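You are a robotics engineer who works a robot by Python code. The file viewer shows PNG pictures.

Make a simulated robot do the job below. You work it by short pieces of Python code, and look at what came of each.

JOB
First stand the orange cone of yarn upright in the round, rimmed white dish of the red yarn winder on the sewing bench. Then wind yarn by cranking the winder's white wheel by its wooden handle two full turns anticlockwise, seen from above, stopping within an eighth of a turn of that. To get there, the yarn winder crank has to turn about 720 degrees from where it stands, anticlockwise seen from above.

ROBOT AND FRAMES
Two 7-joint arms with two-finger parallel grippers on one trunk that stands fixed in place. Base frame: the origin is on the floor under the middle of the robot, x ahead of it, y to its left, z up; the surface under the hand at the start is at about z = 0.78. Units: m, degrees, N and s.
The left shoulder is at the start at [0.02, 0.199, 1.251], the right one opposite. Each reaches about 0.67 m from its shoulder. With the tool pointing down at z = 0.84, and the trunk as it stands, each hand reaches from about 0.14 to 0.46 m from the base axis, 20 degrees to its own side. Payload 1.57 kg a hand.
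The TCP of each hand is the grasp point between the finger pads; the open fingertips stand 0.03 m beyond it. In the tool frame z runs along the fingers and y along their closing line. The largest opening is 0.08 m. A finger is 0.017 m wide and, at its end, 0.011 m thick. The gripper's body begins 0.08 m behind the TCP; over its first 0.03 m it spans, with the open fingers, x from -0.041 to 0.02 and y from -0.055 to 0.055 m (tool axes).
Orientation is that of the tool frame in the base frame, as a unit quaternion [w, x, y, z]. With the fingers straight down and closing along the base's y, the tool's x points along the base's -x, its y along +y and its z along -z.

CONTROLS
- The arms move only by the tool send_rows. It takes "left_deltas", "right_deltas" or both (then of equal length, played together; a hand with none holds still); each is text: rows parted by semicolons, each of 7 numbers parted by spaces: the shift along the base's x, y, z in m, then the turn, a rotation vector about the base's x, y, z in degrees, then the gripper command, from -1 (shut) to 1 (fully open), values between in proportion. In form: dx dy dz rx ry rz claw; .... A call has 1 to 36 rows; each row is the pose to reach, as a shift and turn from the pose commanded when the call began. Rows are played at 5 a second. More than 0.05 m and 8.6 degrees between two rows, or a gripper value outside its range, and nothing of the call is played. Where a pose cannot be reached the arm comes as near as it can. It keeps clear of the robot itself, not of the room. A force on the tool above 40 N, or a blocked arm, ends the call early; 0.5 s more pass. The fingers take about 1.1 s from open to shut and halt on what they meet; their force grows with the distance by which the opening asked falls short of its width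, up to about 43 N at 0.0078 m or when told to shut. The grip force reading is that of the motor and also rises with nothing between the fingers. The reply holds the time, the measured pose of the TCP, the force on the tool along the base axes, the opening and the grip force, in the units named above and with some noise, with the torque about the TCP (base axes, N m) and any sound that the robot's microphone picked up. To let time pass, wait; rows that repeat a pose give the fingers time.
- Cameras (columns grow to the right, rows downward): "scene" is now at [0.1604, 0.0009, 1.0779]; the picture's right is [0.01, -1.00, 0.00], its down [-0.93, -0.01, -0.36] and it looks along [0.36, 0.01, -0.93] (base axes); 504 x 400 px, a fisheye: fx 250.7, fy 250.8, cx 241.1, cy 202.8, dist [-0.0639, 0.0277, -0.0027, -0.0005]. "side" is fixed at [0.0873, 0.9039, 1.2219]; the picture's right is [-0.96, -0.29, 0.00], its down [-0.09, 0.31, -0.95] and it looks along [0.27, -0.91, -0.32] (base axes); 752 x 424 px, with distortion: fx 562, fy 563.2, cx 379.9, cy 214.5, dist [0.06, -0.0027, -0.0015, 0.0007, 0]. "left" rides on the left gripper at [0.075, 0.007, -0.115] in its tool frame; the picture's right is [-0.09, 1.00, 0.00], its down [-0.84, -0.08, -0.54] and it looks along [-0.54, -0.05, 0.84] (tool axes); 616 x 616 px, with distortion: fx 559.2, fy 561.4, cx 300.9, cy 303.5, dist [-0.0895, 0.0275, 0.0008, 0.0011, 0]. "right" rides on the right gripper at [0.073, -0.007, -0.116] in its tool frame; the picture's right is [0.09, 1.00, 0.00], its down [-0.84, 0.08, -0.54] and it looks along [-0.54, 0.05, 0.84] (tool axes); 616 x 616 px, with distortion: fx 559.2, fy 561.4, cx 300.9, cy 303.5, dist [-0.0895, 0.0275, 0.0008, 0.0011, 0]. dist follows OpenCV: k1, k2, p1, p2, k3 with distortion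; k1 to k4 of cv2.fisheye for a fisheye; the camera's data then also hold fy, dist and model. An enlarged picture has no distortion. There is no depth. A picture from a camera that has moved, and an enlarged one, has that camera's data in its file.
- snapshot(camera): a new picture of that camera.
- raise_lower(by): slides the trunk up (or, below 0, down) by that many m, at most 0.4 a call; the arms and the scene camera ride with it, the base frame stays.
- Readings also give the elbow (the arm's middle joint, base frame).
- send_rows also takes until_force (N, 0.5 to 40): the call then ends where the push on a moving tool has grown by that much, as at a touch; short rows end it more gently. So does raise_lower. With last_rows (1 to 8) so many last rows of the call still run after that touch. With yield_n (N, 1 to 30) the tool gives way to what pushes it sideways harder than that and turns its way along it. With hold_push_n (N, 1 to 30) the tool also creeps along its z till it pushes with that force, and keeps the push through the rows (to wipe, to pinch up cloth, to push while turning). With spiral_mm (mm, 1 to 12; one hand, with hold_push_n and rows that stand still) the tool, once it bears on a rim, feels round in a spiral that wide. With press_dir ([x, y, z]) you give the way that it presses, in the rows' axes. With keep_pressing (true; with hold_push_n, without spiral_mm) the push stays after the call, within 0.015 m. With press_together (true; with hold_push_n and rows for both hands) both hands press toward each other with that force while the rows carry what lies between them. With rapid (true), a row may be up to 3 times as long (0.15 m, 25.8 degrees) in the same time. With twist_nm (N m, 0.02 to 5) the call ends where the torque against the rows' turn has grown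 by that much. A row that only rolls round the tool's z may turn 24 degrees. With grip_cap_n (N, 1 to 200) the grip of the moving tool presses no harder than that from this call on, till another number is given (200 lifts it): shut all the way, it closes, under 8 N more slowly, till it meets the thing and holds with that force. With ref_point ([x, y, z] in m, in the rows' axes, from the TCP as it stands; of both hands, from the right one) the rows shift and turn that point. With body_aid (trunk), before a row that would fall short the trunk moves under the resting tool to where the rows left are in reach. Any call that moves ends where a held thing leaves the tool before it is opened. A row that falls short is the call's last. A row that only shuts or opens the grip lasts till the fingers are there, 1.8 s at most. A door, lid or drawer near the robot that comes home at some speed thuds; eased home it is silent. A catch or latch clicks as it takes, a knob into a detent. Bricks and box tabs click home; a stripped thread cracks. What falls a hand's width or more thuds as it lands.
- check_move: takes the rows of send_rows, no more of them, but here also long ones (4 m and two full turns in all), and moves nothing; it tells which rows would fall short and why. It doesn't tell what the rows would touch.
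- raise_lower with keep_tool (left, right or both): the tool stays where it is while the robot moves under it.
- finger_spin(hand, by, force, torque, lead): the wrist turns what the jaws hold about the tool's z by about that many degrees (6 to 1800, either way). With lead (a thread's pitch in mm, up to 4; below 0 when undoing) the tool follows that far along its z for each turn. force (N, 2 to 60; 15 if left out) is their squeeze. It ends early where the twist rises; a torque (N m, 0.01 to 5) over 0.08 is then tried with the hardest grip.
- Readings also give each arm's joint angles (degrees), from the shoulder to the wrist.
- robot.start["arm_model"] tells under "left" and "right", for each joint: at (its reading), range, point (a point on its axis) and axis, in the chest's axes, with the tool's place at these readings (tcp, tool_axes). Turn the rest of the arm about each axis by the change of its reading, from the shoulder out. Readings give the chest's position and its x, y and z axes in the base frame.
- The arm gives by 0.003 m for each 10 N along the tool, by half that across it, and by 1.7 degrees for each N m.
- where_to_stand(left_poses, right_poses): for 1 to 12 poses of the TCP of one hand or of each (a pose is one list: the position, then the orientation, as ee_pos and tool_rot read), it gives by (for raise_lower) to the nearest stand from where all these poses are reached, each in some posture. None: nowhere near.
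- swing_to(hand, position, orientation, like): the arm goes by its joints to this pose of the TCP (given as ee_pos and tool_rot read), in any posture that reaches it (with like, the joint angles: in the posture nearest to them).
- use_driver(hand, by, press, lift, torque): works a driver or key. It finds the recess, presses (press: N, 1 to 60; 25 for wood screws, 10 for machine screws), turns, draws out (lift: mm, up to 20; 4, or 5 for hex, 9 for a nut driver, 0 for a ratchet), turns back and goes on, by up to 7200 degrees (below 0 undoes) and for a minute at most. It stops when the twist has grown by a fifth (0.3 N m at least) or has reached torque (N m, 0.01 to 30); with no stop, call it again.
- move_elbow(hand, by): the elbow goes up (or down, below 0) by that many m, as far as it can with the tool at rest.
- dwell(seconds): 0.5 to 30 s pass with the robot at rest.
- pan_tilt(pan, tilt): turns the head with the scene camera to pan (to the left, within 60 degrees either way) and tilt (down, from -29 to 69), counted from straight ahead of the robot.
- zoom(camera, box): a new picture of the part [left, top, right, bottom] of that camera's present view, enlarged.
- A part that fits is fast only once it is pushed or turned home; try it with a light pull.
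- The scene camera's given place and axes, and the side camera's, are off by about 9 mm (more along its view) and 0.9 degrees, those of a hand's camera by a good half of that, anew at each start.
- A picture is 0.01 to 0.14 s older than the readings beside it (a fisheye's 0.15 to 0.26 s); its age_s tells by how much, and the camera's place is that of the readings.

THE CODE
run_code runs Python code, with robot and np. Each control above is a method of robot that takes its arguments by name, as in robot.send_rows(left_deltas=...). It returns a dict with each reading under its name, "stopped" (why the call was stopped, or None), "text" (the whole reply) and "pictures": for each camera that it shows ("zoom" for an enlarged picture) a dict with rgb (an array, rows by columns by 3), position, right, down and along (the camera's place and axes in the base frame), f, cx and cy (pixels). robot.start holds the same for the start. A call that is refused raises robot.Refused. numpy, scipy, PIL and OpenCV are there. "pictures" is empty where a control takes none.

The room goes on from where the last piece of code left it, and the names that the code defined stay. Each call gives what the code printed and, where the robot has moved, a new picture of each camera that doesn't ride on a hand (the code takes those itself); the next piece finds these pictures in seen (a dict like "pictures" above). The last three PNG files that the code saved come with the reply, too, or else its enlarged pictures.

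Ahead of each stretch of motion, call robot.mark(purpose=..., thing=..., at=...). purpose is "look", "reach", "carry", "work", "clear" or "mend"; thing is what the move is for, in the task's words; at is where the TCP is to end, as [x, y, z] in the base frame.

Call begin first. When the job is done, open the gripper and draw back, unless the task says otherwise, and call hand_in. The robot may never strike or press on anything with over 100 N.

Request:
begin()

```text
The code runs in /workdir/runs/start0.
time: 0.0
left_ee_pos: [0.3629, 0.1584, 1.1309]
left_tool_rot: [0.0, -0.001, 1.0, -0.002]
left_wrist_force: [0.4, -0.5, 0.6]
left_wrist_torque: [0.04, 0.02, -0.01]
left_width: 0.0795
left_grasp_force: 0.0
left_joint angles: [86.1, 33.8, -62.7, 92.4, 87.7, -115.2, 57.3]
left_elbow: [0.2317, 0.3108, 1.2484]
right_ee_pos: [0.3777, -0.1377, 1.0738]
right_tool_rot: [0.0, 0.0, 1.0, 0.0]
right_wrist_force: [0.2, -0.1, 0.0]
right_wrist_torque: [-0.02, 0.01, 0.0]
right_width: 0.08
right_grasp_force: 0.0
right_joint angles: [84.9, 31.8, -74.9, 89.2, -94.6, 102.3, -123.7]
right_elbow: [0.2363, -0.3035, 1.2384]
trunk travel left (down, up): [-0.626, 0.614]
chest position: [0.0003, -0.0, 1.2503]
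chest axes: [[1.0, 0.0004, 0.0], [-0.0004, 1.0, 0.0], [0.0, 0.0, 1.0]]
head pan, tilt: [0.8, 68.8]
at 0 s; pictures: scene, side
```

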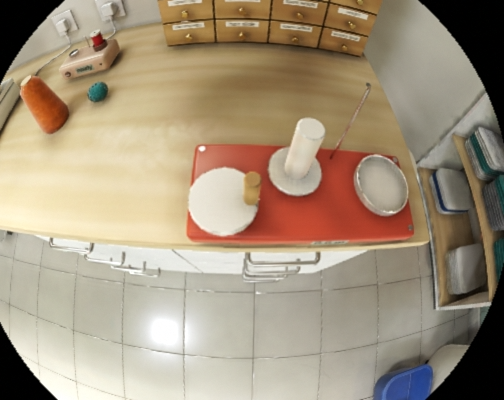

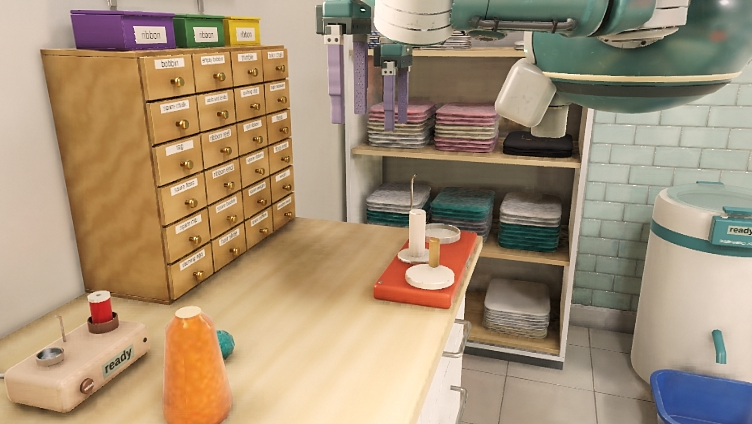

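```python
import numpy as np, cv2
from PIL import Image
print(robot.start.keys())
print(robot.start['arm_model'])
for k,p in robot.start['pictures'].items():
    print(k,{a:b for a,b in p.items() if a!='rgb'})
def sv(p,n): Image.fromarray(p['rgb']).save(n)
zs1=robot.zoom(camera='scene',box=[170,60,430,270])['pictures']['zoom']
zs2=robot.zoom(camera='side',box=[350,160,510,320])['pictures']['zoom']
zs3=robot.zoom(camera='scene',box=[0,20,140,160])['pictures']['zoom']
for z in (zs1,zs2,zs3): print({a:b for a,b in z.items() if a!='rgb'}, z['rgb'].shape)
sv(zs1,'a.png');sv(zs2,'b.png');sv(zs3,'c.png')
```

```text
dict_keys(['stopped', 'text', 'time', 'left_ee_pos', 'left_tool_rot', 'left_wrist_force', 'left_wrist_torque', 'left_width', 'left_grasp_force', 'left_joint angles', 'left_elbow', 'right_ee_pos', 'right_tool_rot', 'right_wrist_force', 'right_wrist_torque', 'right_width', 'right_grasp_force', 'right_joint angles', 'right_elbow', 'trunk travel left (down, up)', 'chest position', 'chest axes', 'head pan, tilt', 'pictures', 'arm_model'])
{'left': {'at': [86.14, 33.8, -62.75, 92.38, 87.67, -115.17, 57.32], 'range': [[-66.0, 170.0], [-23.0, 147.0], [-147.0, 147.0], [2.0, 144.0], [-164.0, 164.0], [-115.0, 115.0], [-172.0, 172.0]], 'point': [[0.02, 0.1378, 0.0], [0.02, 0.1989, 0.0], [0.0795, 0.2389, -0.004], [0.2321, 0.3126, -0.0023], [0.2889, 0.2726, 0.0268], [0.3624, 0.1583, 0.0907], [0.3623, 0.1583, 0.0357]], 'axis': [[0.0, -1.0, 0.0], [0.0674, 0.0, 0.9977], [-0.8291, -0.5563, 0.056], [0.1943, -0.3805, -0.9041], [-0.4894, 0.7612, -0.4255], [-0.8415, -0.5402, 0.0015], [0.0011, 0.001, 1.0]], 'slides': [False, False, False, False, False, False, False], 'tcp': [0.3622, 0.1581, -0.1193], 'tool_axes': [[-1.0, -0.0003, 0.0011], [-0.0003, 1.0, -0.001], [-0.0011, -0.001, -1.0]]},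 'right': {'at': [84.88, 31.85, -74.9, 89.22, -94.61, 102.28, -123.67], 'range': [[-66.0, 170.0], [-23.0, 147.0], [-147.0, 147.0], [2.0, 144.0], [-164.0, 164.0], [-115.0, 115.0], [-172.0, 172.0]], 'point': [[0.02, -0.1378, 0.0], [0.02, -0.1989, 0.0], [0.0807, -0.2368, -0.0054], [0.2363, -0.3037, -0.0125], [0.2966, -0.2603, 0.0004], [0.378, -0.1383, 0.0324], [0.378, -0.1383, -0.0226]], 'axis': [[0.0, -1.0, 0.0], [-0.0893, 0.0, -0.996], [0.8461, -0.5277, -0.0759], [-0.0506, -0.2212, 0.9739], [0.5422, 0.8129, 0.2128], [-0.8319, 0.5549, 0.0002], [0.0, 0.0003, -1.0]], 'slides': [False, False, False, False, False, False, False], 'tcp': [0.378, -0.1382, -0.1776], 'tool_axes': [[-1.0, 0.0005, 0.0], [0.0005, 1.0, 0.0003], [0.0, 0.0003, -1.0]]}}
scene {'position': array([1.6040e-01, 9.0000e-04, 1.0779e+00]), 'right': array([ 0.0147, -0.9999,  0.    ]), 'down': array([-0.9319, -0.0137, -0.3624]), 'along': array([ 0.3623,  0.0053, -0.932 ]), 'f': 250.7, 'cx': 241.1, 'cy': 202.8, 'fy': 250.8, 'dist': array([-0.0639,  0.0277, -0.0027, -0.0005]), 'model': 'fisheye', 'age_s': 0.191}
right {'position': array([ 0.3056, -0.1441,  1.19  ]), 'right': array([-9.200e-02,  9.958e-01,  4.000e-04]), 'down': array([0.8362, 0.077 , 0.5429]), 'along': array([ 0.5406,  0.0503, -0.8398]), 'f': 559.2, 'cx': 300.9, 'cy': 303.5, 'fy': 561.4, 'dist': array([-0.0895,  0.0275,  0.0008,  0.0011,  0.    ]), 'model': 'radial', 'age_s': 0.027}
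left {'position': array([0.2881, 0.1656, 1.2479]), 'right': array([9.120e-02, 9.958e-01, 4.000e-04]), 'down': array([ 0.8379, -0.077 ,  0.5404]), 'along': array([ 0.5382, -0.049 , -0.8414]), 'f': 559.2, 'cx': 300.9, 'cy': 303.5, 'fy': 561.4, 'dist': array([-0.0895,  0.0275,  0.0008,  0.0011,  0.    ]), 'model': 'radial', 'age_s': 0.043}
side {'position': array([0.0873, 0.9039, 1.2219]), 'right': array([-0.9579, -0.287 ,  0.    ]), 'down': array([-0.0917,  0.306 , -0.9476]), 'along': array([ 0.272 , -0.9077, -0.3194]), 'f': 562.0, 'cx': 379.9, 'cy': 214.5, 'fy': 563.2, 'dist': array([ 0.06  , -0.0027, -0.0015,  0.0007,  0.    ]), 'model': 'radial', 'age_s': 0.101}
{'position': array([1.6040e-01, 9.0000e-04, 1.0779e+00]), 'right': array([ 0.0147, -0.9999,  0.    ]), 'down': array([-0.9319, -0.0137, -0.3624]), 'along': array([ 0.3623,  0.0053, -0.932 ]), 'f': 328.2, 'cx': 111.2, 'cy': 340.5, 'age_s': 0.191} (504, 504, 3)
{'position': array([0.0873, 0.9039, 1.2219]), 'right': array([-0.9579, -0.287 ,  0.    ]), 'down': array([-0.0917,  0.306 , -0.9476]), 'along': array([ 0.272 , -0.9077, -0.3194]), 'f': 1482.3, 'cx': 244.3, 'cy': 143.1, 'age_s': 0.101} (421, 752, 3)
{'position': array([1.6040e-01, 9.0000e-04, 1.0779e+00]), 'right': array([ 0.0147, -0.9999,  0.    ]), 'down': array([-0.9319, -0.0137, -0.3624]), 'along': array([ 0.3623,  0.0053, -0.932 ]), 'f': 257.2, 'cx': 551.3, 'cy': 551.3, 'age_s': 0.191} (504, 504, 3)
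at 0 s; pictures: a.png, b.png, c.png
```

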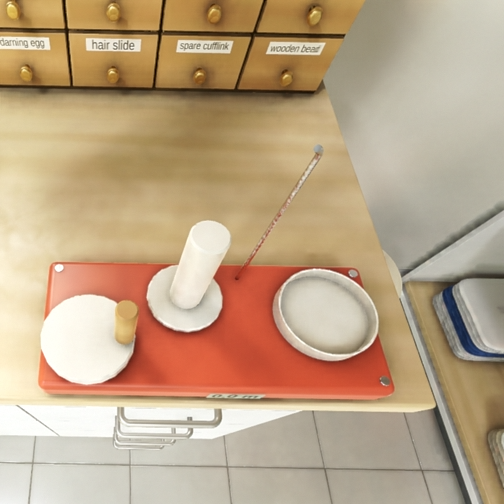

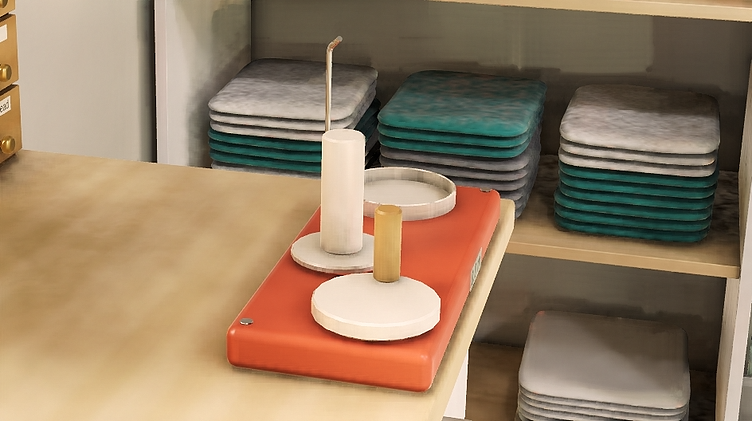

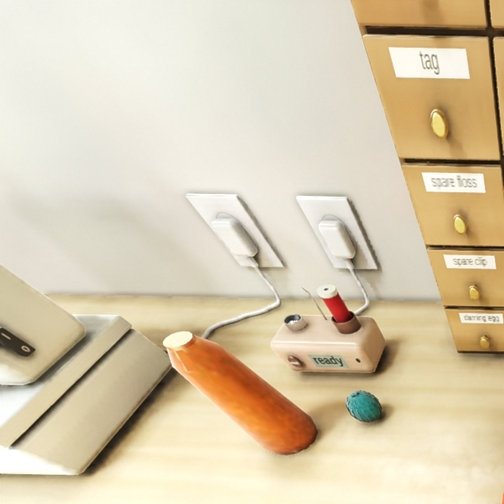

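```python
L0=robot.snapshot(camera='left')['pictures']['left']
R0=robot.snapshot(camera='right')['pictures']['right']
zs4=robot.zoom(camera='side',box=[110,280,300,424])['pictures']['zoom']
print({a:b for a,b in zs4.items() if a!='rgb'})
sv(L0,'a.png');sv(R0,'b.png');sv(zs4,'c.png')
```

```text
{'position': array([0.0873, 0.9039, 1.2219]), 'right': array([-0.9579, -0.287 ,  0.    ]), 'down': array([-0.0917,  0.306 , -0.9476]), 'along': array([ 0.272 , -0.9077, -0.3194]), 'f': 1655.4, 'cx': 885.2, 'cy': -190.7, 'age_s': 0.101}
at 0 s; pictures: a.png, b.png, c.png
```

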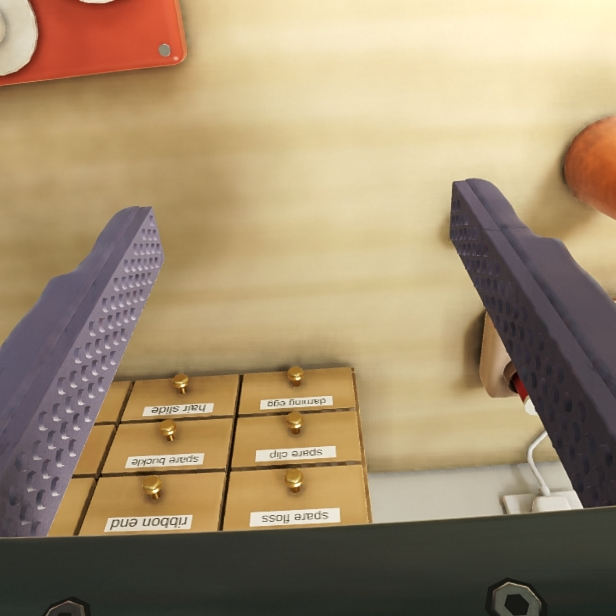

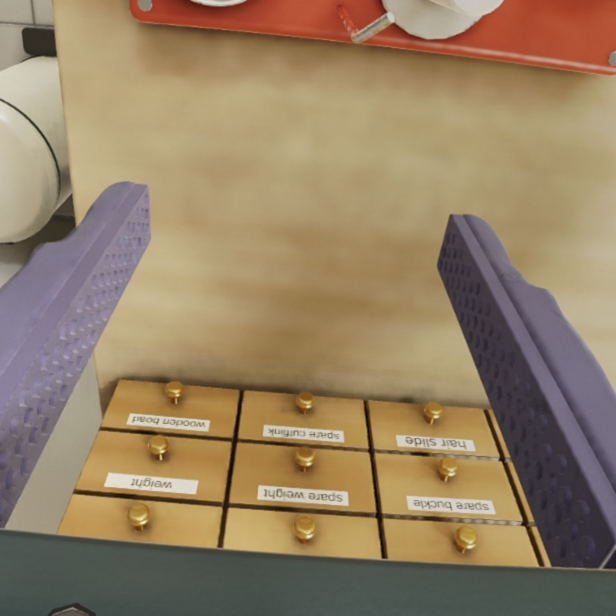

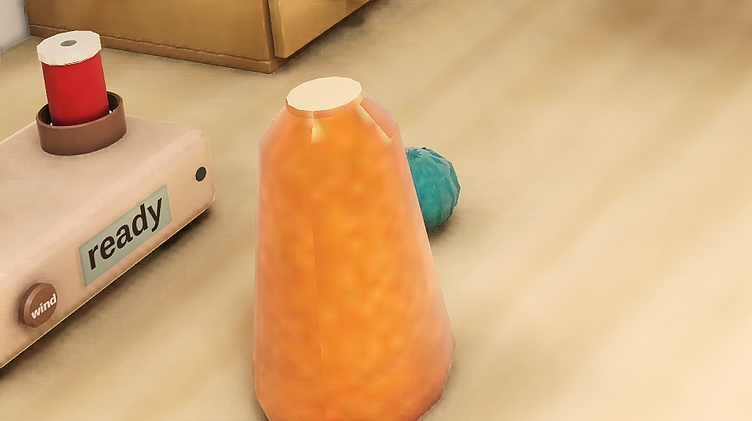

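```python
def ray(p,u,v):
    K=np.array([[p['f'],0,p['cx']],[0,p.get('fy',p['f']),p['cy']],[0,0,1.]])
    pt=np.array([[[u,v]]],float)
    if 'dist' in p:
        if p['model']=='fisheye': x,y=cv2.fisheye.undistortPoints(pt,K,np.array(p['dist'],float))[0,0]
        else: x,y=cv2.undistortPoints(pt,K,np.array(p['dist'],float))[0,0]
    else: x,y=(u-p['cx'])/p['f'],(v-p['cy'])/p['f']
    d=x*np.array(p['right'])+y*np.array(p['down'])+np.array(p['along'])
    return np.array(p['position'],float),d/np.linalg.norm(d)
def proj(p,P):
    P=np.atleast_2d(np.array(P,float))-np.array(p['position'])
    C=np.stack([P@p['right'],P@p['down'],P@p['along']],1)
    K=np.array([[p['f'],0,p['cx']],[0,p.get('fy',p['f']),p['cy']],[0,0,1.]])
    if 'dist' in p:
        if p['model']=='fisheye': return cv2.fisheye.projectPoints(C[None],np.zeros(3),np.zeros(3),K,np.array(p['dist'],float))[0].reshape(-1,2)
        return cv2.projectPoints(C,np.zeros(3),np.zeros(3),K,np.array(p['dist'],float))[0].reshape(-1,2)
    return C[:,:2]/C[:,2:]*p['f']+[p['cx'],p['cy']]
def tri(*obs):
    A=np.zeros((3,3));b=np.zeros(3);rs=[ray(*o) for o in obs]
    for o,d in rs:
        M=np.eye(3)-np.outer(d,d);A+=M;b+=M@o
    X=np.linalg.solve(A,b)
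    return X,[np.linalg.norm(np.cross(X-o,d)) for o,d in rs]
def onz(p,u,v,z):
    o,d=ray(p,u,v);return o+d*(z-o[2])/d[2]
np.set_printoptions(precision=4,suppress=True)
for n,o in dict(handle=[(zs1,126,309),(zs2,388,208)],spindle=[(zs1,211,236),(zs2,343,134)],dish=[(zs1,326,313),(zs2,405,187)],wheel=[(zs1,88,337),(zs2,376,301)],
  screwFL=[(zs1,59,268),(zs2,247,321),(L0,164,50)],screwNR=[(zs1,385,381),(zs2,486,189)],screwFR=[(zs1,353,273),(R0,145,4)],wire=[(zs1,318,150),(zs2,329,46),(R0,357,39)],conetop=[(zs3,178,340),(zs4,324,94)],
  ball=[(zs3,364,406),(zs4,418,189)],spool=[(zs3,326,290),(zs4,69,44)]).items():
    print(n,*tri(*o))
zs5=robot.zoom(camera='scene',box=[180,155,275,245])['pictures']['zoom']
zs6=robot.zoom(camera='scene',box=[335,140,425,230])['pictures']['zoom']
zs7=robot.zoom(camera='scene',box=[10,65,85,140])['pictures']['zoom']
sv(zs5,'a.png');sv(zs6,'b.png');sv(zs7,'c.png')
```

```text
handle [ 0.2634 -0.0081  0.8664] [np.float64(0.0032432209348910077), np.float64(0.003243220934891037)]
spindle [ 0.3061 -0.0642  0.896 ] [np.float64(0.001575043157035914), np.float64(0.0015750431570360018)]
dish [ 0.2852 -0.1849  0.8172] [np.float64(0.004732831864189212), np.float64(0.004732831864189505)]
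wheel [0.2635 0.0226 0.8117] [np.float64(0.0031056548410232964), np.float64(0.0031056548410234005)]
screwFL [0.341  0.0563 0.8014] [np.float64(0.0028826668694136833), np.float64(0.0017231803903897615), np.float64(0.001639516900213297)]
screwNR [ 0.2279 -0.231   0.8042] [np.float64(0.005060375070167371), np.float64(0.0050603750701673335)]
screwFR [ 0.3436 -0.2388  0.7976] [np.float64(0.002106838899370301), np.float64(0.0021068388993702586)]
wire [ 0.332  -0.1173  0.9426] [np.float64(0.0021261281710318876), np.float64(0.0032306940106305053), np.float64(0.00265581995644872)]
conetop [0.4675 0.4068 0.9039] [np.float64(0.0017857059799725988), np.float64(0.0017857059799726443)]
ball [0.5076 0.2943 0.7897] [np.float64(0.0004331952374475678), np.float64(0.00043319523744777394)]
spool [0.6553 0.3414 0.8659] [np.float64(0.0030418670715378435), np.float64(0.003041867071537897)]
at 0 s; pictures: a.png, b.png, c.png
```

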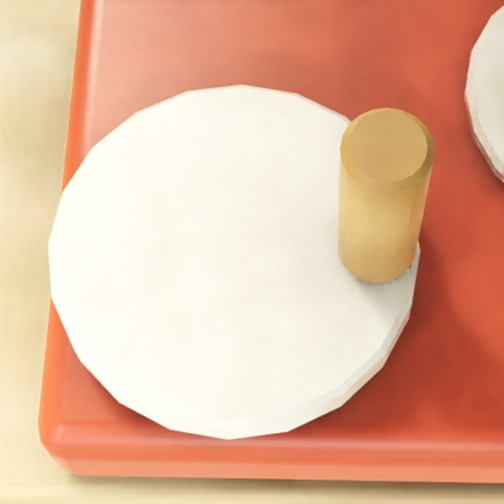

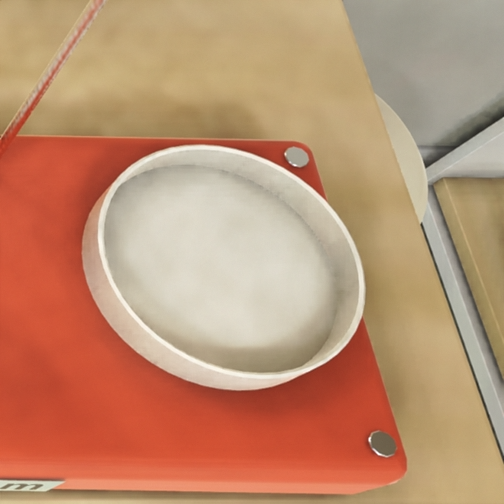

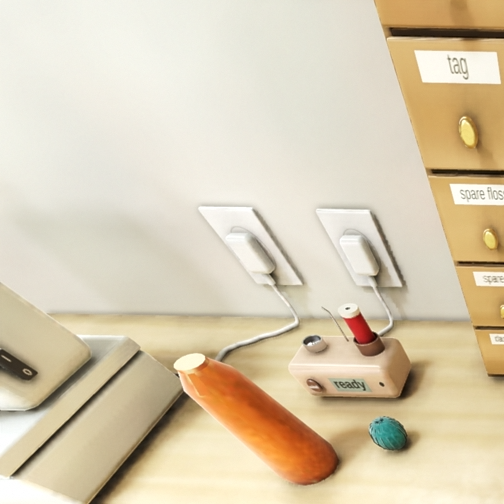

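```python
zf=robot.zoom(camera='side',box=[300,50,440,140])['pictures']['zoom']
zk=robot.zoom(camera='side',box=[140,150,320,310])['pictures']['zoom']
zk2=robot.zoom(camera='scene',box=[155,0,385,100])['pictures']['zoom']
sv(zf,'a.png');sv(zk,'b.png');sv(zk2,'c.png')
from scipy.spatial.transform import Rotation as Rot
def Rq(q): return Rot.from_quat([q[1],q[2],q[3],q[0]])
def qof(R):
    x,y,z,w=R.as_quat(); return [w,x,y,z]
S=robot.start
for h in ('left','right'):
    R=Rq(S[h+'_tool_rot']);t=np.array(S[h+'_ee_pos'])
    for sy in (1,-1):
        print(h,sy,proj(zf,[t+R.apply([sx*0.0085,sy*yy,0.03]) for sx in (1,-1) for yy in (0.04,0.051)]).tolist())
```

```text
left 1 [[234.36159329620799, 327.0942236080669], [220.59796226266832, 333.33740481996966], [178.2665378732801, 324.35033031714687], [163.83787294356142, 330.5184223876878]]
left -1 [[324.4394055655513, 286.2349399060482], [335.5999495912948, 281.17251861574016], [272.7549559741282, 283.9575936859576], [284.46900523323376, 278.9499693006825]]
right 1 [[467.01056485407616, 354.160744493894], [459.31701705526865, 358.7913084583343], [425.49962414626197, 352.0460080738382], [417.4408206243588, 356.6355766263527]]
right -1 [[518.8197880903905, 322.9780017050732], [525.4206553550129, 319.0050962407892], [479.786441978443, 321.1291267698733], [486.7052147701854, 317.18881702777975]]
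at 0 s; pictures: a.png, b.png, c.png
```

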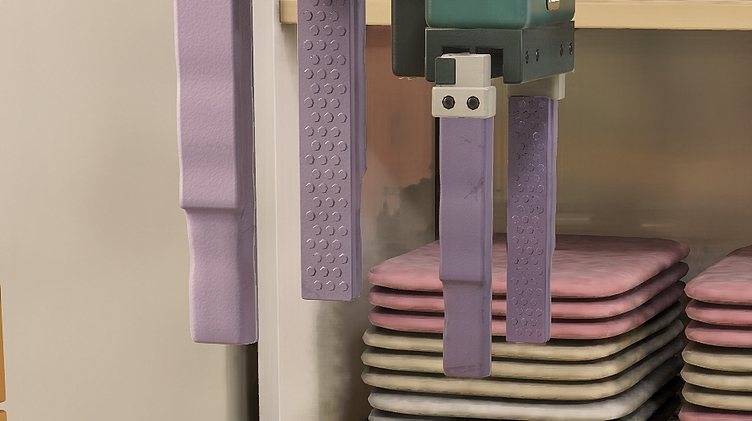

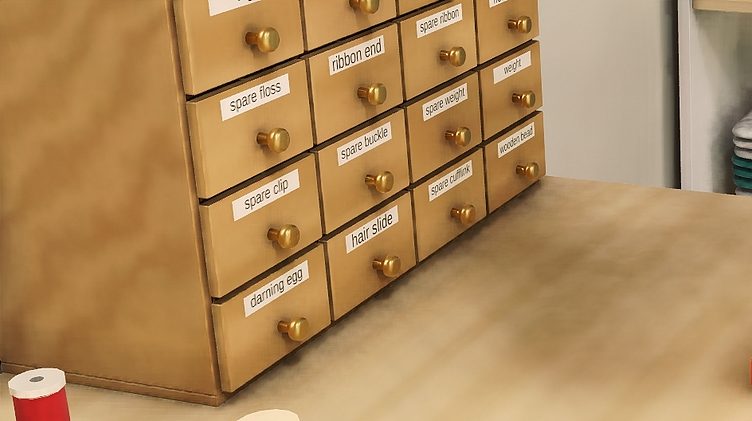

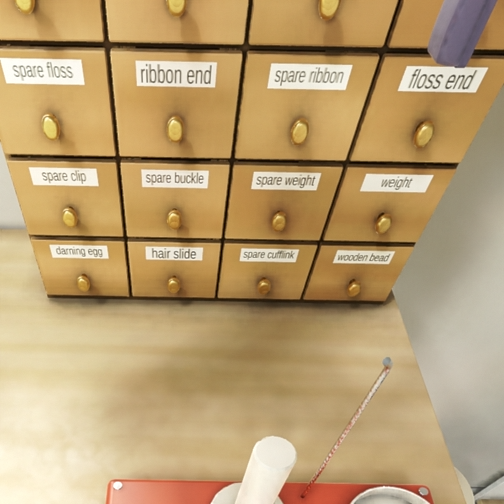

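```python
zk3=robot.zoom(camera='scene',box=[90,0,400,60])['pictures']['zoom']
zw=robot.zoom(camera='side',box=[365,228,490,312])['pictures']['zoom']
zw2=robot.zoom(camera='side',box=[365,170,490,250])['pictures']['zoom']
sv(zk3,'a.png');sv(zw,'b.png');sv(zw2,'c.png')
for h in ('left','right'):
    R=Rq(S[h+'_tool_rot']);t=np.array(S[h+'_ee_pos'])
    for sy in (1,-1):
        pts=[t+R.apply([sx*0.0085,sy*0.04,0.03]) for sx in (1,-1)]
        print(h,sy,proj(zk3,pts).round(1).tolist(), proj(L0 if h=='left' else R0,pts).round(1).tolist())
```

```text
left 1 [[-657.2, -391.4], [-557.8, -359.5]] [[436.4, 209.8], [434.5, 262.4]]
left -1 [[-294.6, -399.4], [-234.2, -366.2]] [[159.7, 234.3], [172.1, 284.4]]
right 1 [[461.7, 103.5], [450.2, 92.5]] [[441.2, 224.5], [428.8, 275.7]]
right -1 [[636.2, 104.4], [615.2, 93.2]] [[160.7, 200.6], [162.9, 254.2]]
at 0 s; pictures: a.png, b.png, c.png
```

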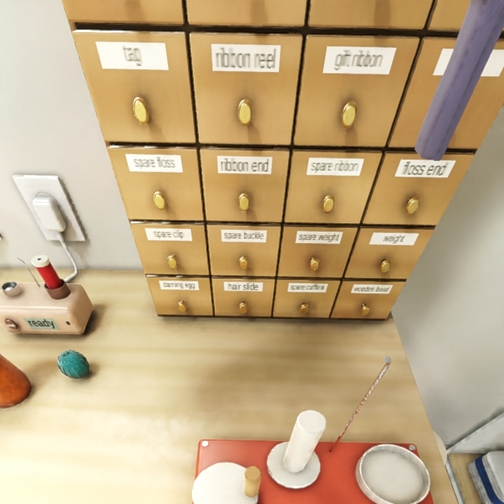

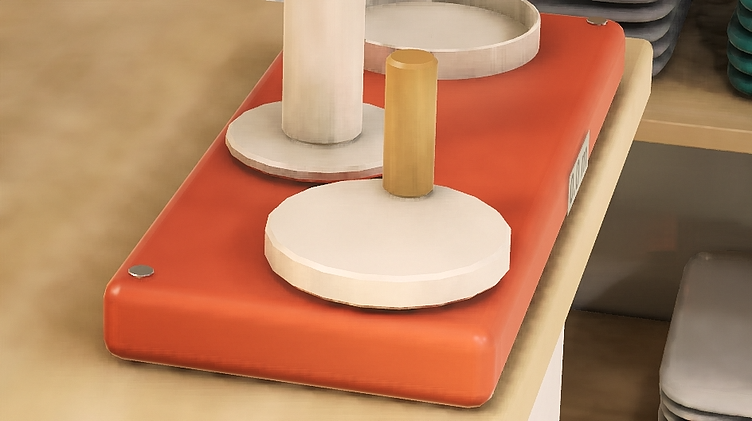

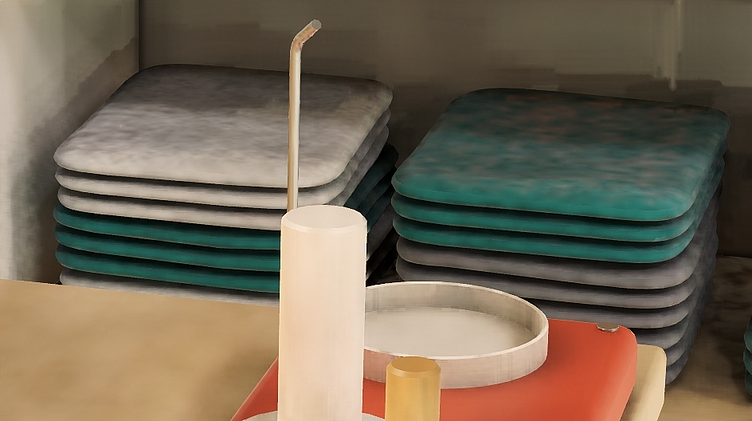

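```python
from scipy.optimize import least_squares
for p in (zs1,zs3,zs5,zs6,zs7,zk2,zk3): p['cam']='scene'
for p in (zs2,zs4,zf,zk,zw,zw2): p['cam']='side'
L0['cam']='left';R0['cam']='right'
cams=['scene','side','left','right']
def corr(p,c):
    B=np.stack([p['right'],p['down'],p['along']],1)
    B2=B@Rot.from_rotvec(c[3:]).as_matrix()
    q=dict(p);q['position']=np.array(p['position'])+B@c[:3];q['right'],q['down'],q['along']=B2.T
    return q
F={}
def add(p,**k):
    for n,uv in k.items(): F.setdefault(n,[]).append((p,)+tuple(uv))
add(zk,k00=(299,329),k01=(392,266),k02=(468,214),k03=(532,171),k10=(289,236),k11=(385,181),k12=(463,137),k13=(529,99),k20=(279,140),k21=(377,94),k22=(457,56),k23=(525,25))
add(zk2,k00=(83,283),k01=(173,285),k02=(264,286.5),k03=(354,288),k10=(69,217),k11=(174,219),k12=(279,221),k13=(384,223),k20=(50,126),k21=(175,128),k22=(299,131),k23=(424,134))
add(L0,k00=(295,375),k01=(180,382),k10=(294,420),k11=(167,428),k20=(294,477),k21=(151,485),sFL=(164.5,50))
add(R0,k03=(174,390),k02=(305,401),k01=(433,411),k13=(158,445),k12=(305,456),k11=(448,467),k23=(138,515),k22=(304,527),k21=(466,537),sFR=(145,3.5),sFL=(614,59),wtip=(391,17))
add(zs1,sFL=(59,267.5),spin=(211,236),wtip=(318,149))
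add(zs6,sFR=(296.5,156.5),sNR=(383,443))
add(zs5,htop=(388,145))
add(zw,sFL=(141,270),sNR=(597,19),htop=(411,56))
add(zw2,spin=(323,216),wtip=(316,24))
add(zs7,cone=(190,361),ball=(388,433),spool=(348,310))
add(zs4,cone=(324,93),ball=(418,189),spool=(69,44))
def fpt(r,h,sx,sy,g):
    return np.array(r[h+'_ee_pos'])+Rq(r[h+'_tool_rot']).apply([sx*0.0085,sy*(r[h+'_width']/2+g[0]),0.03+g[1]])
FG=[(zf,S,'left',-1,-1,302,298),(zf,S,'left',1,-1,351,301),(zf,S,'left',1,1,258,341),(zf,S,'right',-1,-1,507,341),(zf,S,'right',1,-1,546,343),(zf,S,'right',1,1,492,374),
    (zk3,S,'right',1,1,441,158),(L0,S,'left',1,1,453,181),(L0,S,'left',1,-1,151,207),(L0,S,'left',-1,1,450,237),(L0,S,'left',-1,-1,164,260),
    (R0,S,'right',1,1,449,214),(R0,S,'right',1,-1,148,185),(R0,S,'right',-1,1,437,266),(R0,S,'right',-1,-1,150,240)]
def angres(p,u,v,X):
    o,d=ray(p,u,v);e=X-o;n=np.linalg.norm(e)
    return (e/n-d),n
sig={'scene':0.0025,'side':0.0008,'left':0.002,'right':0.002}
def BA():
    names=[n for n in F if len(F[n])>1]
    x0=np.concatenate([np.zeros(26)]+[tri(*F[n])[0] for n in names])
    def res(x):
        C={c:x[6*i:6*i+6] for i,c in enumerate(cams)};g=x[24:26];r=[]
        for c in cams:
            s=1 if c in('scene','side') else 0.55
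            r+=list(C[c]/(s*np.array([.005,.005,.008,.009,.009,.009])))
        r+=[g[0]/0.002,g[1]/0.002]
        for i,n in enumerate(names):
            X=x[26+3*i:29+3*i]
            for p,u,v in F[n]:
                e,_=angres(corr(p,C[p['cam']]),u,v,X);r+=list(e/sig[p['cam']])
        for p,rr,h,sx,sy,u,v in FG:
            e,n=angres(corr(p,C[p['cam']]),u,v,fpt(rr,h,sx,sy,g));r+=list(e/np.hypot(sig[p['cam']],0.0007/n))
        return np.array(r)
    s=least_squares(res,x0,loss='soft_l1',x_scale=0.01)
    cov=np.linalg.inv(s.jac.T@s.jac);sd=np.sqrt(np.diag(cov))
    C={c:s.x[6*i:6*i+6] for i,c in enumerate(cams)}
    P={n:s.x[26+3*i:29+3*i] for i,n in enumerate(names)}
    print('rms',np.sqrt(np.mean(s.fun**2)),'max',abs(s.fun).max(),'g',s.x[24:26])
    for c in cams: print(c,C[c][:3],np.degrees(C[c][3:]))
    for i,n in enumerate(names): print(n,P[n],sd[26+3*i:29+3*i])
    return C,P
C,P=BA()
def cc(p): return corr(p,C[p['cam']])
```

```text
rms 0.3986924348414189 max 2.4270752239192865 g [0.0014 0.    ]
scene [-0.005  -0.0033 -0.0122] [ 0.5017  0.3951 -0.1132]
side [-0.0026  0.0024  0.0073] [ 0.5828 -0.4005  0.0185]
left [-0.0013  0.0067  0.0089] [ 0.0863  0.1251 -0.1416]
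right [0.0012 0.0024 0.0076] [-0.0773 -0.2004 -0.3898]
k00 [0.6562 0.1261 0.8121] [0.0023 0.0017 0.0029]
k01 [0.6555 0.0093 0.8125] [0.0022 0.0015 0.0029]
k02 [ 0.6551 -0.1081  0.8124] [0.0024 0.0017 0.0029]
k03 [ 0.6547 -0.2253  0.8123] [0.0026 0.0023 0.0031]
k10 [0.6554 0.1262 0.8778] [0.0021 0.0016 0.0027]
k11 [0.6549 0.0092 0.8782] [0.002  0.0014 0.0026]
k12 [ 0.6547 -0.1081  0.8774] [0.0022 0.0015 0.0027]
k13 [ 0.654  -0.2255  0.878 ] [0.0025 0.0021 0.0028]
k20 [0.6548 0.1265 0.9432] [0.0021 0.0015 0.0025]
k21 [0.6551 0.0089 0.9433] [0.0019 0.0013 0.0024]
k22 [ 0.6552 -0.1085  0.9429] [0.0022 0.0014 0.0025]
k23 [ 0.6543 -0.2257  0.9432] [0.0025 0.0019 0.0026]
sFL [0.3487 0.0596 0.8106] [0.0011 0.0012 0.0024]
sFR [ 0.3473 -0.2365  0.811 ] [0.0014 0.0017 0.0033]
wtip [ 0.3295 -0.109   0.9596] [0.0007 0.0007 0.002 ]
spin [ 0.3154 -0.0642  0.9021] [0.0012 0.0012 0.0022]
sNR [ 0.2369 -0.2367  0.8105] [0.0015 0.003  0.003 ]
htop [ 0.2708 -0.0058  0.8731] [0.0012 0.0012 0.0022]
cone [0.4693 0.412  0.9145] [0.0017 0.0027 0.0026]
ball [0.5103 0.2992 0.8006] [0.0018 0.0023 0.0029]
spool [0.6567 0.346  0.8777] [0.0025 0.0026 0.0029]
at 0 s; pictures: none, as the robot has not moved
```

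```python
def fitcirc(obs,x0):
    def res(x):
        r=[]
        for p,pts in obs:
            th=np.linspace(0,2*np.pi,1440)
            uv=proj(cc(p),np.stack([x[0]+x[3]*np.cos(th),x[1]+x[3]*np.sin(th),x[2]+0*th],1)).astype(np.float64)
            for q in pts:
                q=np.array(q,float);i=np.argmin(np.linalg.norm(uv[:-1]-q,axis=1));t=uv[i+1]-uv[i];t/=np.linalg.norm(t)
                r.append(t[0]*(q-uv[i])[1]-t[1]*(q-uv[i])[0])
        return r
    s=least_squares(res,x0,x_scale=0.001,diff_step=1e-4);return s.x,np.sqrt(np.mean(s.fun**2))
dish=fitcirc([(zs6,[(200,146),(150,155),(115,182),(100,230),(113,285),(150,333),(200,365),(260,378),(310,369),(350,335),(364,290),(350,237),(310,190),(260,159)]),
 (zw2,[(380,284),(430,281),(480,286),(520,299),(547,323),(520,348),(480,357),(445,360),(370,350)])],[0.29,-0.185,0.82,0.045])
wheel=fitcirc([(zs5,[(242,85),(190,91),(140,110),(97,145),(62,192),(48,260),(60,320),(100,380),(290,92),(335,113)]),
 (zw,[(265,232),(285,203),(330,184),(375,179),(445,186),(490,207),(510,233),(490,264),(440,278),(385,282),(320,270),(280,252)])],[0.27,0.025,0.825,0.04])
print(dish,wheel)
print('handle base',tri((cc(zs5),377,245),(cc(zw),409,186)))
print('table',tri((cc(zk),218,405),(cc(zk3),157,316)), onz(cc(zw),110,353,0.78),onz(cc(zw),485,406,0.78))
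def draw(p,circs,n,col=(0,0,255)):
    im=p['rgb'].copy();th=np.linspace(0,2*np.pi,90)
    for x in circs:
        uv=proj(cc(p),np.stack([x[0]+x[3]*np.cos(th),x[1]+x[3]*np.sin(th),x[2]+0*th],1))
        cv2.polylines(im,[(uv*16).astype(np.int32)],True,col,1,cv2.LINE_AA,4)
    if n: Image.fromarray(im).save(n)
    return im
# cone silhouette: distance of the rays from the axis
cx,cy=P['cone'][:2]
def sil(p,pts,cx,cy):
    for u,v in pts:
        o,d=ray(cc(p),u,v);t=((cx-o[0])*d[0]+(cy-o[1])*d[1])/(d[0]**2+d[1]**2);X=o+t*d
        print((u,v),'r',round(np.hypot(X[0]-cx,X[1]-cy),4),'z',round(X[2],4))
sil(zs4,[(286,99),(362,88),(259,145),(399,128),(256,260),(432,250),(253,372),(455,348)],cx,cy)
circs=[[cx,cy,0.9145,0.014],[cx,cy,0.897,0.026],[cx,cy,0.795,0.039],[cx,cy,0.782,0.035]]
draw(zs4,circs,'a.png');draw(zs7,circs,'b.png');draw(L0,circs,'c.png');
```

```text
(array([ 0.2999, -0.1939,  0.8211,  0.0446]), np.float64(0.9007753957895966)) (array([0.2706, 0.0265, 0.8216, 0.0419]), np.float64(1.0963477371318366))
handle base (array([ 0.2704, -0.0059,  0.8244]), [np.float64(0.0002522981019955784), np.float64(0.0002522981019954899)])
table (array([0.6781, 0.1866, 0.7818]), [np.float64(0.0003969816701401366), np.float64(0.00039698167014034076)]) [0.3586 0.0641 0.78  ] [0.2285 0.0653 0.78  ]
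(286, 99) r 0.0139 z 0.9146
(362, 88) r 0.0141 z 0.9141
(259, 145) r 0.0256 z 0.8975
(399, 128) r 0.0263 z 0.8946
(256, 260) r 0.0323 z 0.8483
(432, 250) r 0.0341 z 0.8376
(253, 372) r 0.0391 z 0.7987
(455, 348) r 0.0393 z 0.7896
at 0 s; pictures: a.png, b.png, c.png
```

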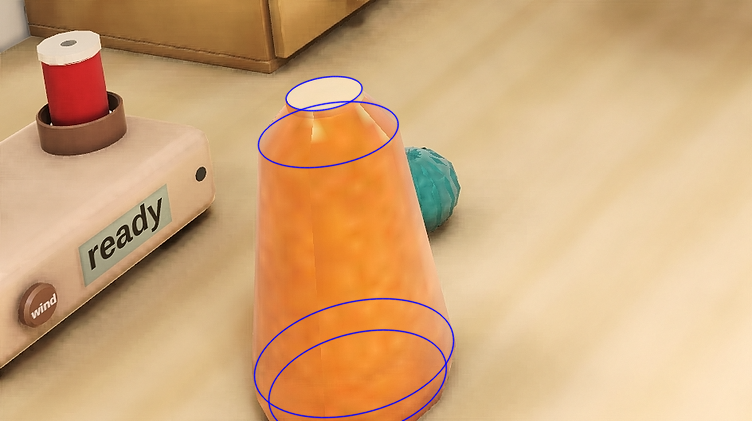

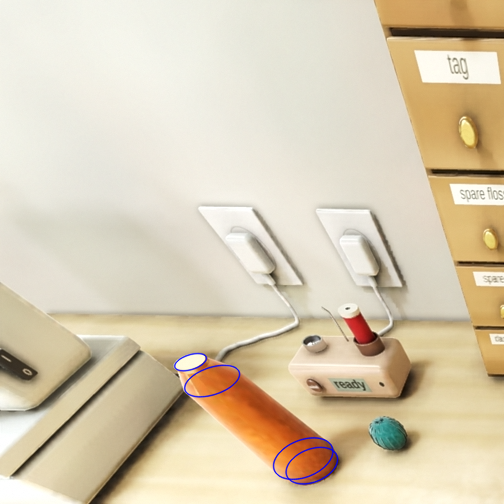

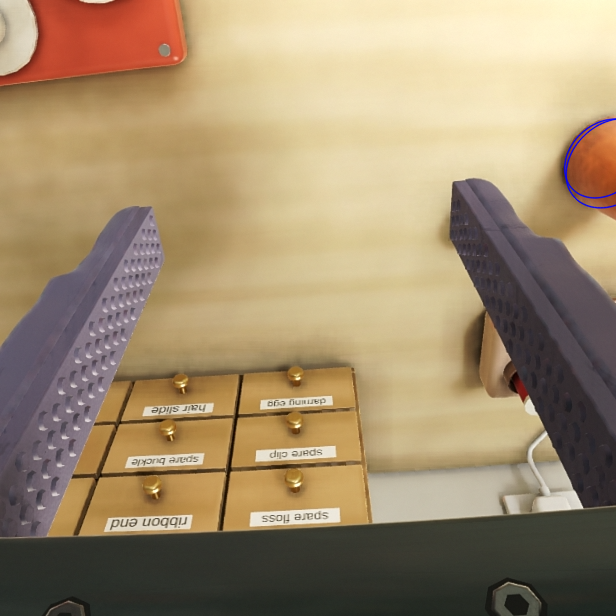

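```python
R00=Rot.from_quat([0,1,0,0])
def Rat(az,tilt): return Rot.from_euler('z',az,degrees=True)*Rot.from_euler('y',-tilt,degrees=True)*R00
cone=np.array([0.4693,0.412]);D=dish[0][:2]
wirebend=tri((cc(zw2),296,44),(cc(R0),356,38))
print(wirebend)
cmd={h:(np.array(S[h+'_ee_pos']),Rq(S[h+'_tool_rot'])) for h in('left','right')}
def rows(h,poses):
    p0,Ro=cmd[h]
    return '; '.join(' '.join('%.5f'%v for v in list(np.array(p)-p0)+list((R*Ro.inv()).as_rotvec(degrees=True))+[g]) for p,R,g in poses)
for tilt in (20,30,40):
  for az in (-40,-55,-70):
    Rg=Rat(20,tilt);Rd=Rat(az,tilt)
    pd=np.array([*D,0.912])
    Lp=[([*cone,0.88],Rg,1),([*cone,0.95],Rg,1),([0.40,0.1,1.07],Rat(-20,tilt),1),([*D,1.07],Rd,1),(pd,Rd,1)]
    Rp=[([0.30,-0.38,1.08],Rat(-20,0),1)]*5
    r=robot.check_move(left_deltas=rows('left',Lp),right_deltas=rows('right',Rp))
    print(tilt,az,r['text'],'| wire in tool',Rd.inv().apply(P['wtip']-pd),'spindle',Rd.inv().apply(P['spin']-pd))
zg=robot.zoom(camera='side',box=[300,0,620,150])['pictures']['zoom'];zg['cam']='side'
sv(zg,'a.png')
```

```text
(array([ 0.3395, -0.1195,  0.9489]), [np.float64(0.0003196520913968719), np.float64(0.0003196520913968044)])
20 -40 left hand would fall short: row 4, 5 (row 4: joint 2 at its end (1 is at the shoulder); short by 0.009 m and 1.0 degrees; no clear posture reaches the last pose from here; it does with the tool turned by [-11.0, 9.0, -5.0] degrees about the base axes; with body_aid the robot looks for a place from which the rows are in reach) | wire in tool [ 0.0137  0.0841 -0.0557] spindle [ 0.0706  0.1094 -0.0151]
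20 -55 left hand would fall short: row 5 (row 5: the arm would meet the robot's body; short by 0.041 m and 0.0 degrees; the last pose is in reach with the trunk moved by -0.05 m; with body_aid the robot looks for a place from which the rows are in reach) | wire in tool [ 0.0332  0.073  -0.0627] spindle [ 0.0949  0.0872 -0.024 ]
20 -70 left hand would fall short: row 5 (row 5: the arm would meet the robot's body; short by 0.021 m and 0.0 degrees; the last pose is in reach with the trunk moved by -0.2 m; with body_aid the robot looks for a place from which the rows are in reach) | wire in tool [ 0.0492  0.0569 -0.0686] spindle [ 0.113   0.059  -0.0306]
30 -40 left hand would fall short: row 5 (row 5: the arm would meet the robot's body; short by 0.01 m and 0.0 degrees; the last pose is in reach with the trunk moved by -0.05 m; with body_aid the robot looks for a place from which the rows are in reach) | wire in tool [ 0.0039  0.0841 -0.0572] spindle [ 0.0669  0.1094 -0.0272]
30 -55 every row is in reach | wire in tool [ 0.0218  0.073  -0.0675] spindle [ 0.0893  0.0872 -0.0401]
30 -70 every row is in reach | wire in tool [ 0.0366  0.0569 -0.0761] spindle [ 0.1059  0.059  -0.0497]
40 -40 left hand would fall short: row 5 (row 5: the arm would meet the robot's body; short by 0.06 m and 0.0 degrees; the last pose is in reach with the trunk moved by -0.1 m; with body_aid the robot looks for a place from which the rows are in reach) | wire in tool [-0.0061  0.0841 -0.057 ] spindle [ 0.0611  0.1094 -0.0384]
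40 -55 every row is in reach | wire in tool [ 0.0097  0.073  -0.0703] spindle [ 0.081   0.0872 -0.055 ]
40 -70 every row is in reach | wire in tool [ 0.0228  0.0569 -0.0813] spindle [ 0.0957  0.059  -0.0674]
at 0 s; pictures: scene, side, a.png
```

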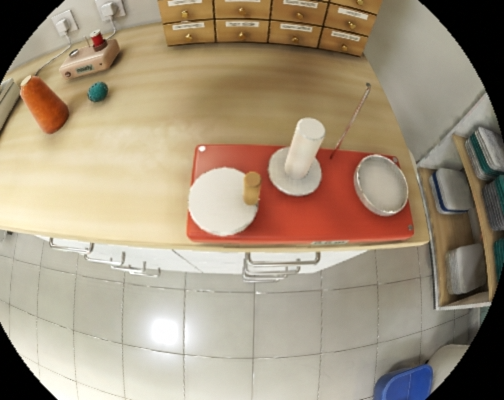

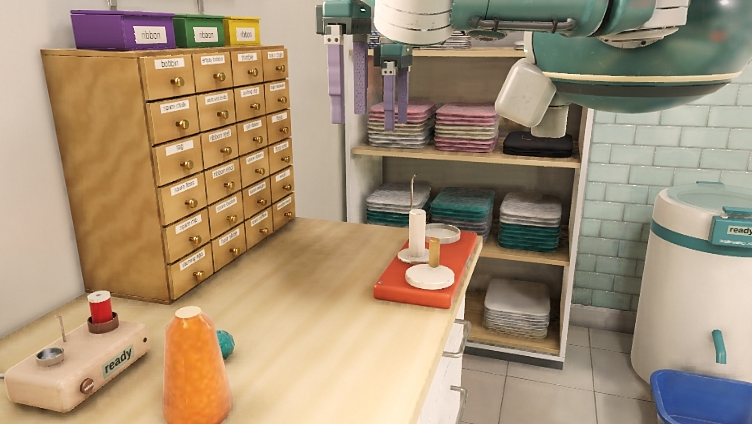

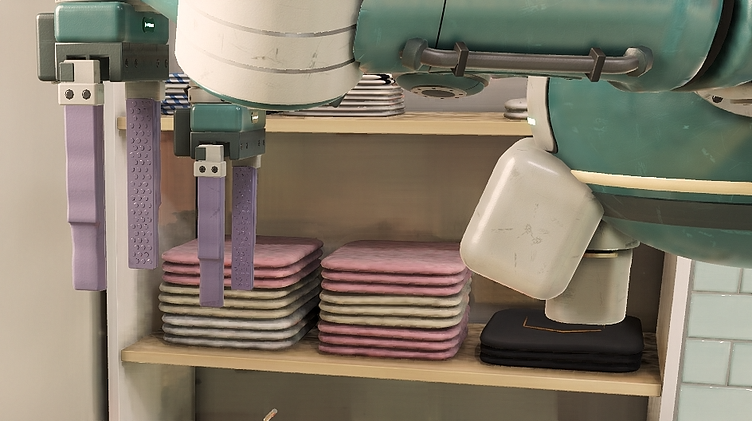

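```python
W=np.array([0.2706,0.0265]);rad=0.0324
def chain(az,azc,rp,tilt=30,zc=0.865):
    Rg=Rat(20,tilt);Rd=Rat(az,tilt);pd=np.array([*D,0.908])
    Lp=[([*cone,0.88],Rg,1),([*cone,0.95],Rg,1),([0.41,0.1,1.05],Rat(-20,tilt),1),([0.35,-0.09,1.085],Rat(-42,tilt),1),([*D,1.07],Rd,1),([*D,0.99],Rd,1),(pd,Rd,1),([D[0],D[1]+0.01,1.0],Rd,1),([0.28,-0.1,1.03],Rat((az+azc)/2,15),1),([0.27,-0.006,0.96],Rat(azc,0),1)]
    for a in range(-90,271,30):
        Lp.append(([W[0]+rad*np.cos(np.radians(a)),W[1]+rad*np.sin(np.radians(a)),zc],Rat(azc,0),-0.5))
    Rp=[rp]*len(Lp)
    r=robot.check_move(left_deltas=rows('left',Lp),right_deltas=rows('right',Rp))
    print(az,azc,rp[0],r['text'])
for az,azc in ((-55,-55),(-50,-30),(-55,0),(-55,-90)):
    chain(az,azc,([0.33,-0.34,1.074],Rat(-20,0),1))
chain(-55,-55,([0.35,-0.30,1.074],Rat(0,0),1))
chain(-55,-55,([0.34,-0.34,1.074],Rat(0,0),1))
```

```text
-55 -55 [0.33, -0.34, 1.074] every row is in reach
-50 -30 [0.33, -0.34, 1.074] every row is in reach
-55 0 [0.33, -0.34, 1.074] left hand would fall short: row 9, 10, 11 (row 9: the arm would meet the robot's body; short by 0.041 m and 14.0 degrees; another posture of the arm reaches the last pose; with body_aid the robot looks for a place from which the rows are in reach)
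-55 -90 [0.33, -0.34, 1.074] every row is in reach
-55 -55 [0.35, -0.3, 1.074] every row is in reach
-55 -55 [0.34, -0.34, 1.074] every row is in reach
at 0 s; pictures: scene, side
```

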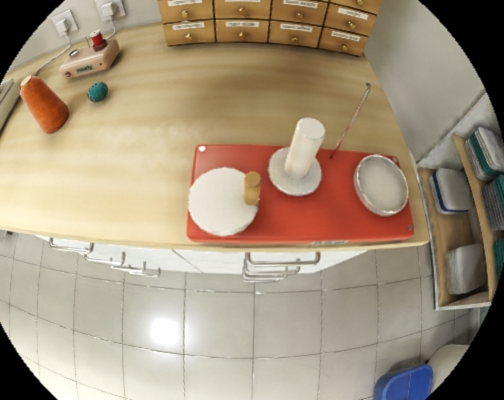

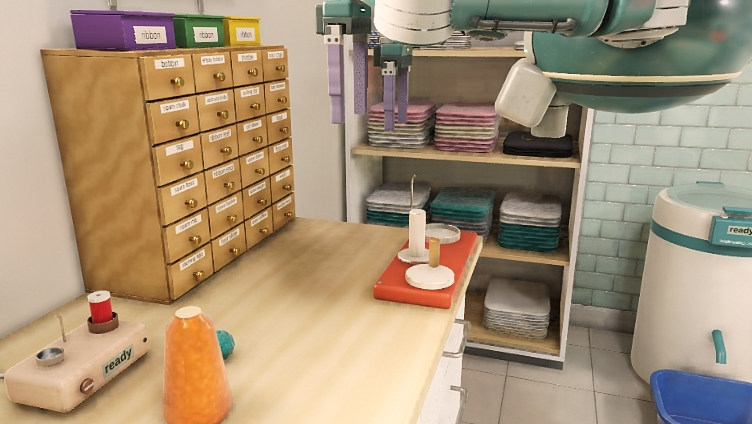

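```python
sc=S['pictures']['scene'];sc['cam']='scene';sd=S['pictures']['side'];sd['cam']='side'
print('shelf foot',onz(cc(sc),437,308,0),onz(cc(sd),561,374,0))
print('machine',onz(cc(zs3),80,475,0.78),onz(cc(zs3),170,366,0.78))
from scipy.interpolate import BPoly
from scipy.spatial.transform import Slerp
def prof(n,ra=0.3,rb=0.35):
    t=(np.arange(n*50)+.5)/(n*50);v=np.minimum(1,np.minimum(t/ra if ra else 1,(1-t)/rb if rb else 1));v=np.sin(v*np.pi/2)
    s=np.cumsum(v);return (s/s[-1])[49::50]
def bez(ctrl,s):
    ctrl=np.array(ctrl,float);u=np.linspace(0,1,1000);pts=BPoly(ctrl[:,None,:],[0,1])(u)
    l=np.r_[0,np.cumsum(np.linalg.norm(np.diff(pts,axis=0),axis=1))]
    return np.stack([np.interp(s*l[-1],l,pts[:,i]) for i in range(3)],1)
def slerp(Ra,Rb,s): return Rot.from_rotvec((Rb*Ra.inv()).as_rotvec()*s)*Ra
def sm(x,a,b): 
    t=np.clip((x-a)/(b-a),0,1);return t*t*(3-2*t)
def steps(h,poses):
    ps=[cmd[h][0]]+[np.array(p[0]) for p in poses];Rs=[cmd[h][1]]+[p[1] for p in poses]
    return max(np.linalg.norm(np.diff(ps,axis=0),axis=1)),max(np.degrees((b*a.inv()).magnitude()) for a,b in zip(Rs,Rs[1:]))
def go(Lp=None,Rp=None,**k):
    if Lp: k['left_deltas']=rows('left',Lp)
    if Rp: k['right_deltas']=rows('right',Rp)
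    r=robot.send_rows(**k)
    for h,pp in (('left',Lp),('right',Rp)):
        if pp: cmd[h]=(np.array(r[h+'_ee_pos']),Rq(r[h+'_tool_rot'])) if r['stopped'] else (np.array(pp[-1][0]),pp[-1][1])
    print(r['text']);return r
def snap(c):
    p=robot.snapshot(camera=c)['pictures'][c];p['cam']=c;return p
def zoom(c,box):
    p=robot.zoom(camera=c,box=[int(b) for b in box])['pictures']['zoom'];p['cam']=c;return p
Rg=Rat(20,30);pg=np.array([*cone,0.879]);zt=Rg.apply([0,0,1])
pre=pg-0.085*zt
s=prof(12);pts=bez([cmd['left'][0],[0.37,0.30,1.10],pre-0.08*zt,pre],s)
Lp=[(p,slerp(cmd['left'][1],Rg,min(1,u/0.9)),1) for p,u in zip(pts,s)]
print(steps('left',Lp),robot.check_move(left_deltas=rows('left',Lp))['text'])
```

```text
shelf foot [-0.0213 -1.1014  0.    ] [-0.014  -1.0389  0.    ]
machine [0.3905 0.6909 0.78  ] [0.6294 0.6949 0.78  ]
(np.float64(0.035212914252057026), np.float64(4.351958956779562)) every row is in reach
at 0 s; pictures: scene, side
```

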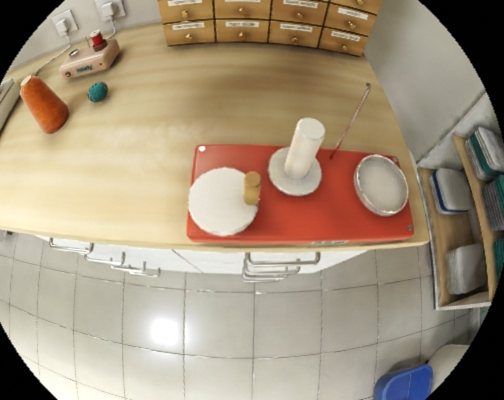

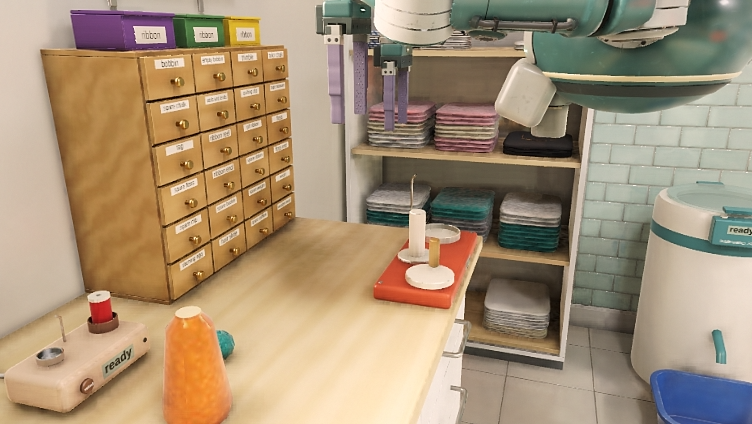

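```python
robot.mark(purpose='reach',thing='orange cone of yarn',at=pg.tolist())
r1=go(Lp)
L1=snap('left')
draw(L1,circs,'a.png');
z1=zoom('side',[140,230,320,340]);sv(z1,'b.png')
z2=zoom('scene',[0,40,90,140]);sv(z2,'c.png')
for p in (L1,z1,z2):
    print([proj(cc(p),fpt(r1,'left',sx,sy,[0.0014,0])).round(1).tolist() for sy in (1,-1) for sx in (1,-1)])
```

```text
time: 2.9
left_ee_pos: [0.4284, 0.3969, 0.9531]
left_tool_rot: [0.255, -0.166, 0.952, 0.045]
left_wrist_force: [-0.1, 0.7, -1.0]
left_wrist_torque: [0.01, 0.01, 0.01]
left_width: 0.0795
left_grasp_force: 0.1
left_joint angles: [53.3, 66.6, -67.9, 87.6, 53.8, -55.8, 48.8]
left_elbow: [0.1203, 0.4088, 1.188]
right_ee_pos: [0.3777, -0.1377, 1.0738]
right_tool_rot: [0.0, 0.0, 1.0, 0.0]
right_wrist_force: [0.0, -0.1, -0.3]
right_wrist_torque: [0.03, -0.02, 0.01]
right_width: 0.08
right_grasp_force: 0.2
right_joint angles: [84.9, 31.8, -74.9, 89.2, -94.6, 102.3, -123.7]
right_elbow: [0.2362, -0.3018, 1.2353]
left joints allow a turn about the tool's z of: [230.0, -130.0]
trunk travel left (down, up): [-0.626, 0.614]
chest position: [0.0003, -0.0, 1.25]
chest axes: [[1.0, 0.0, 0.0], [0.0, 1.0, 0.0], [0.0, 0.0, 1.0]]
head pan, tilt: [0.8, 68.8]
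[[[461.8, 178.1]], [[458.2, 236.3]], [[154.3, 203.8]], [[167.4, 259.3]]]
[[[302.1, 349.2]], [[245.4, 323.2]], [[363.8, 221.6]], [[313.9, 198.0]]]
[[[120.0, 381.9]], [[109.6, 362.0]], [[219.8, 364.4]], [[210.9, 345.1]]]
at 3 s; pictures: scene, side, a.png, b.png, c.png
```

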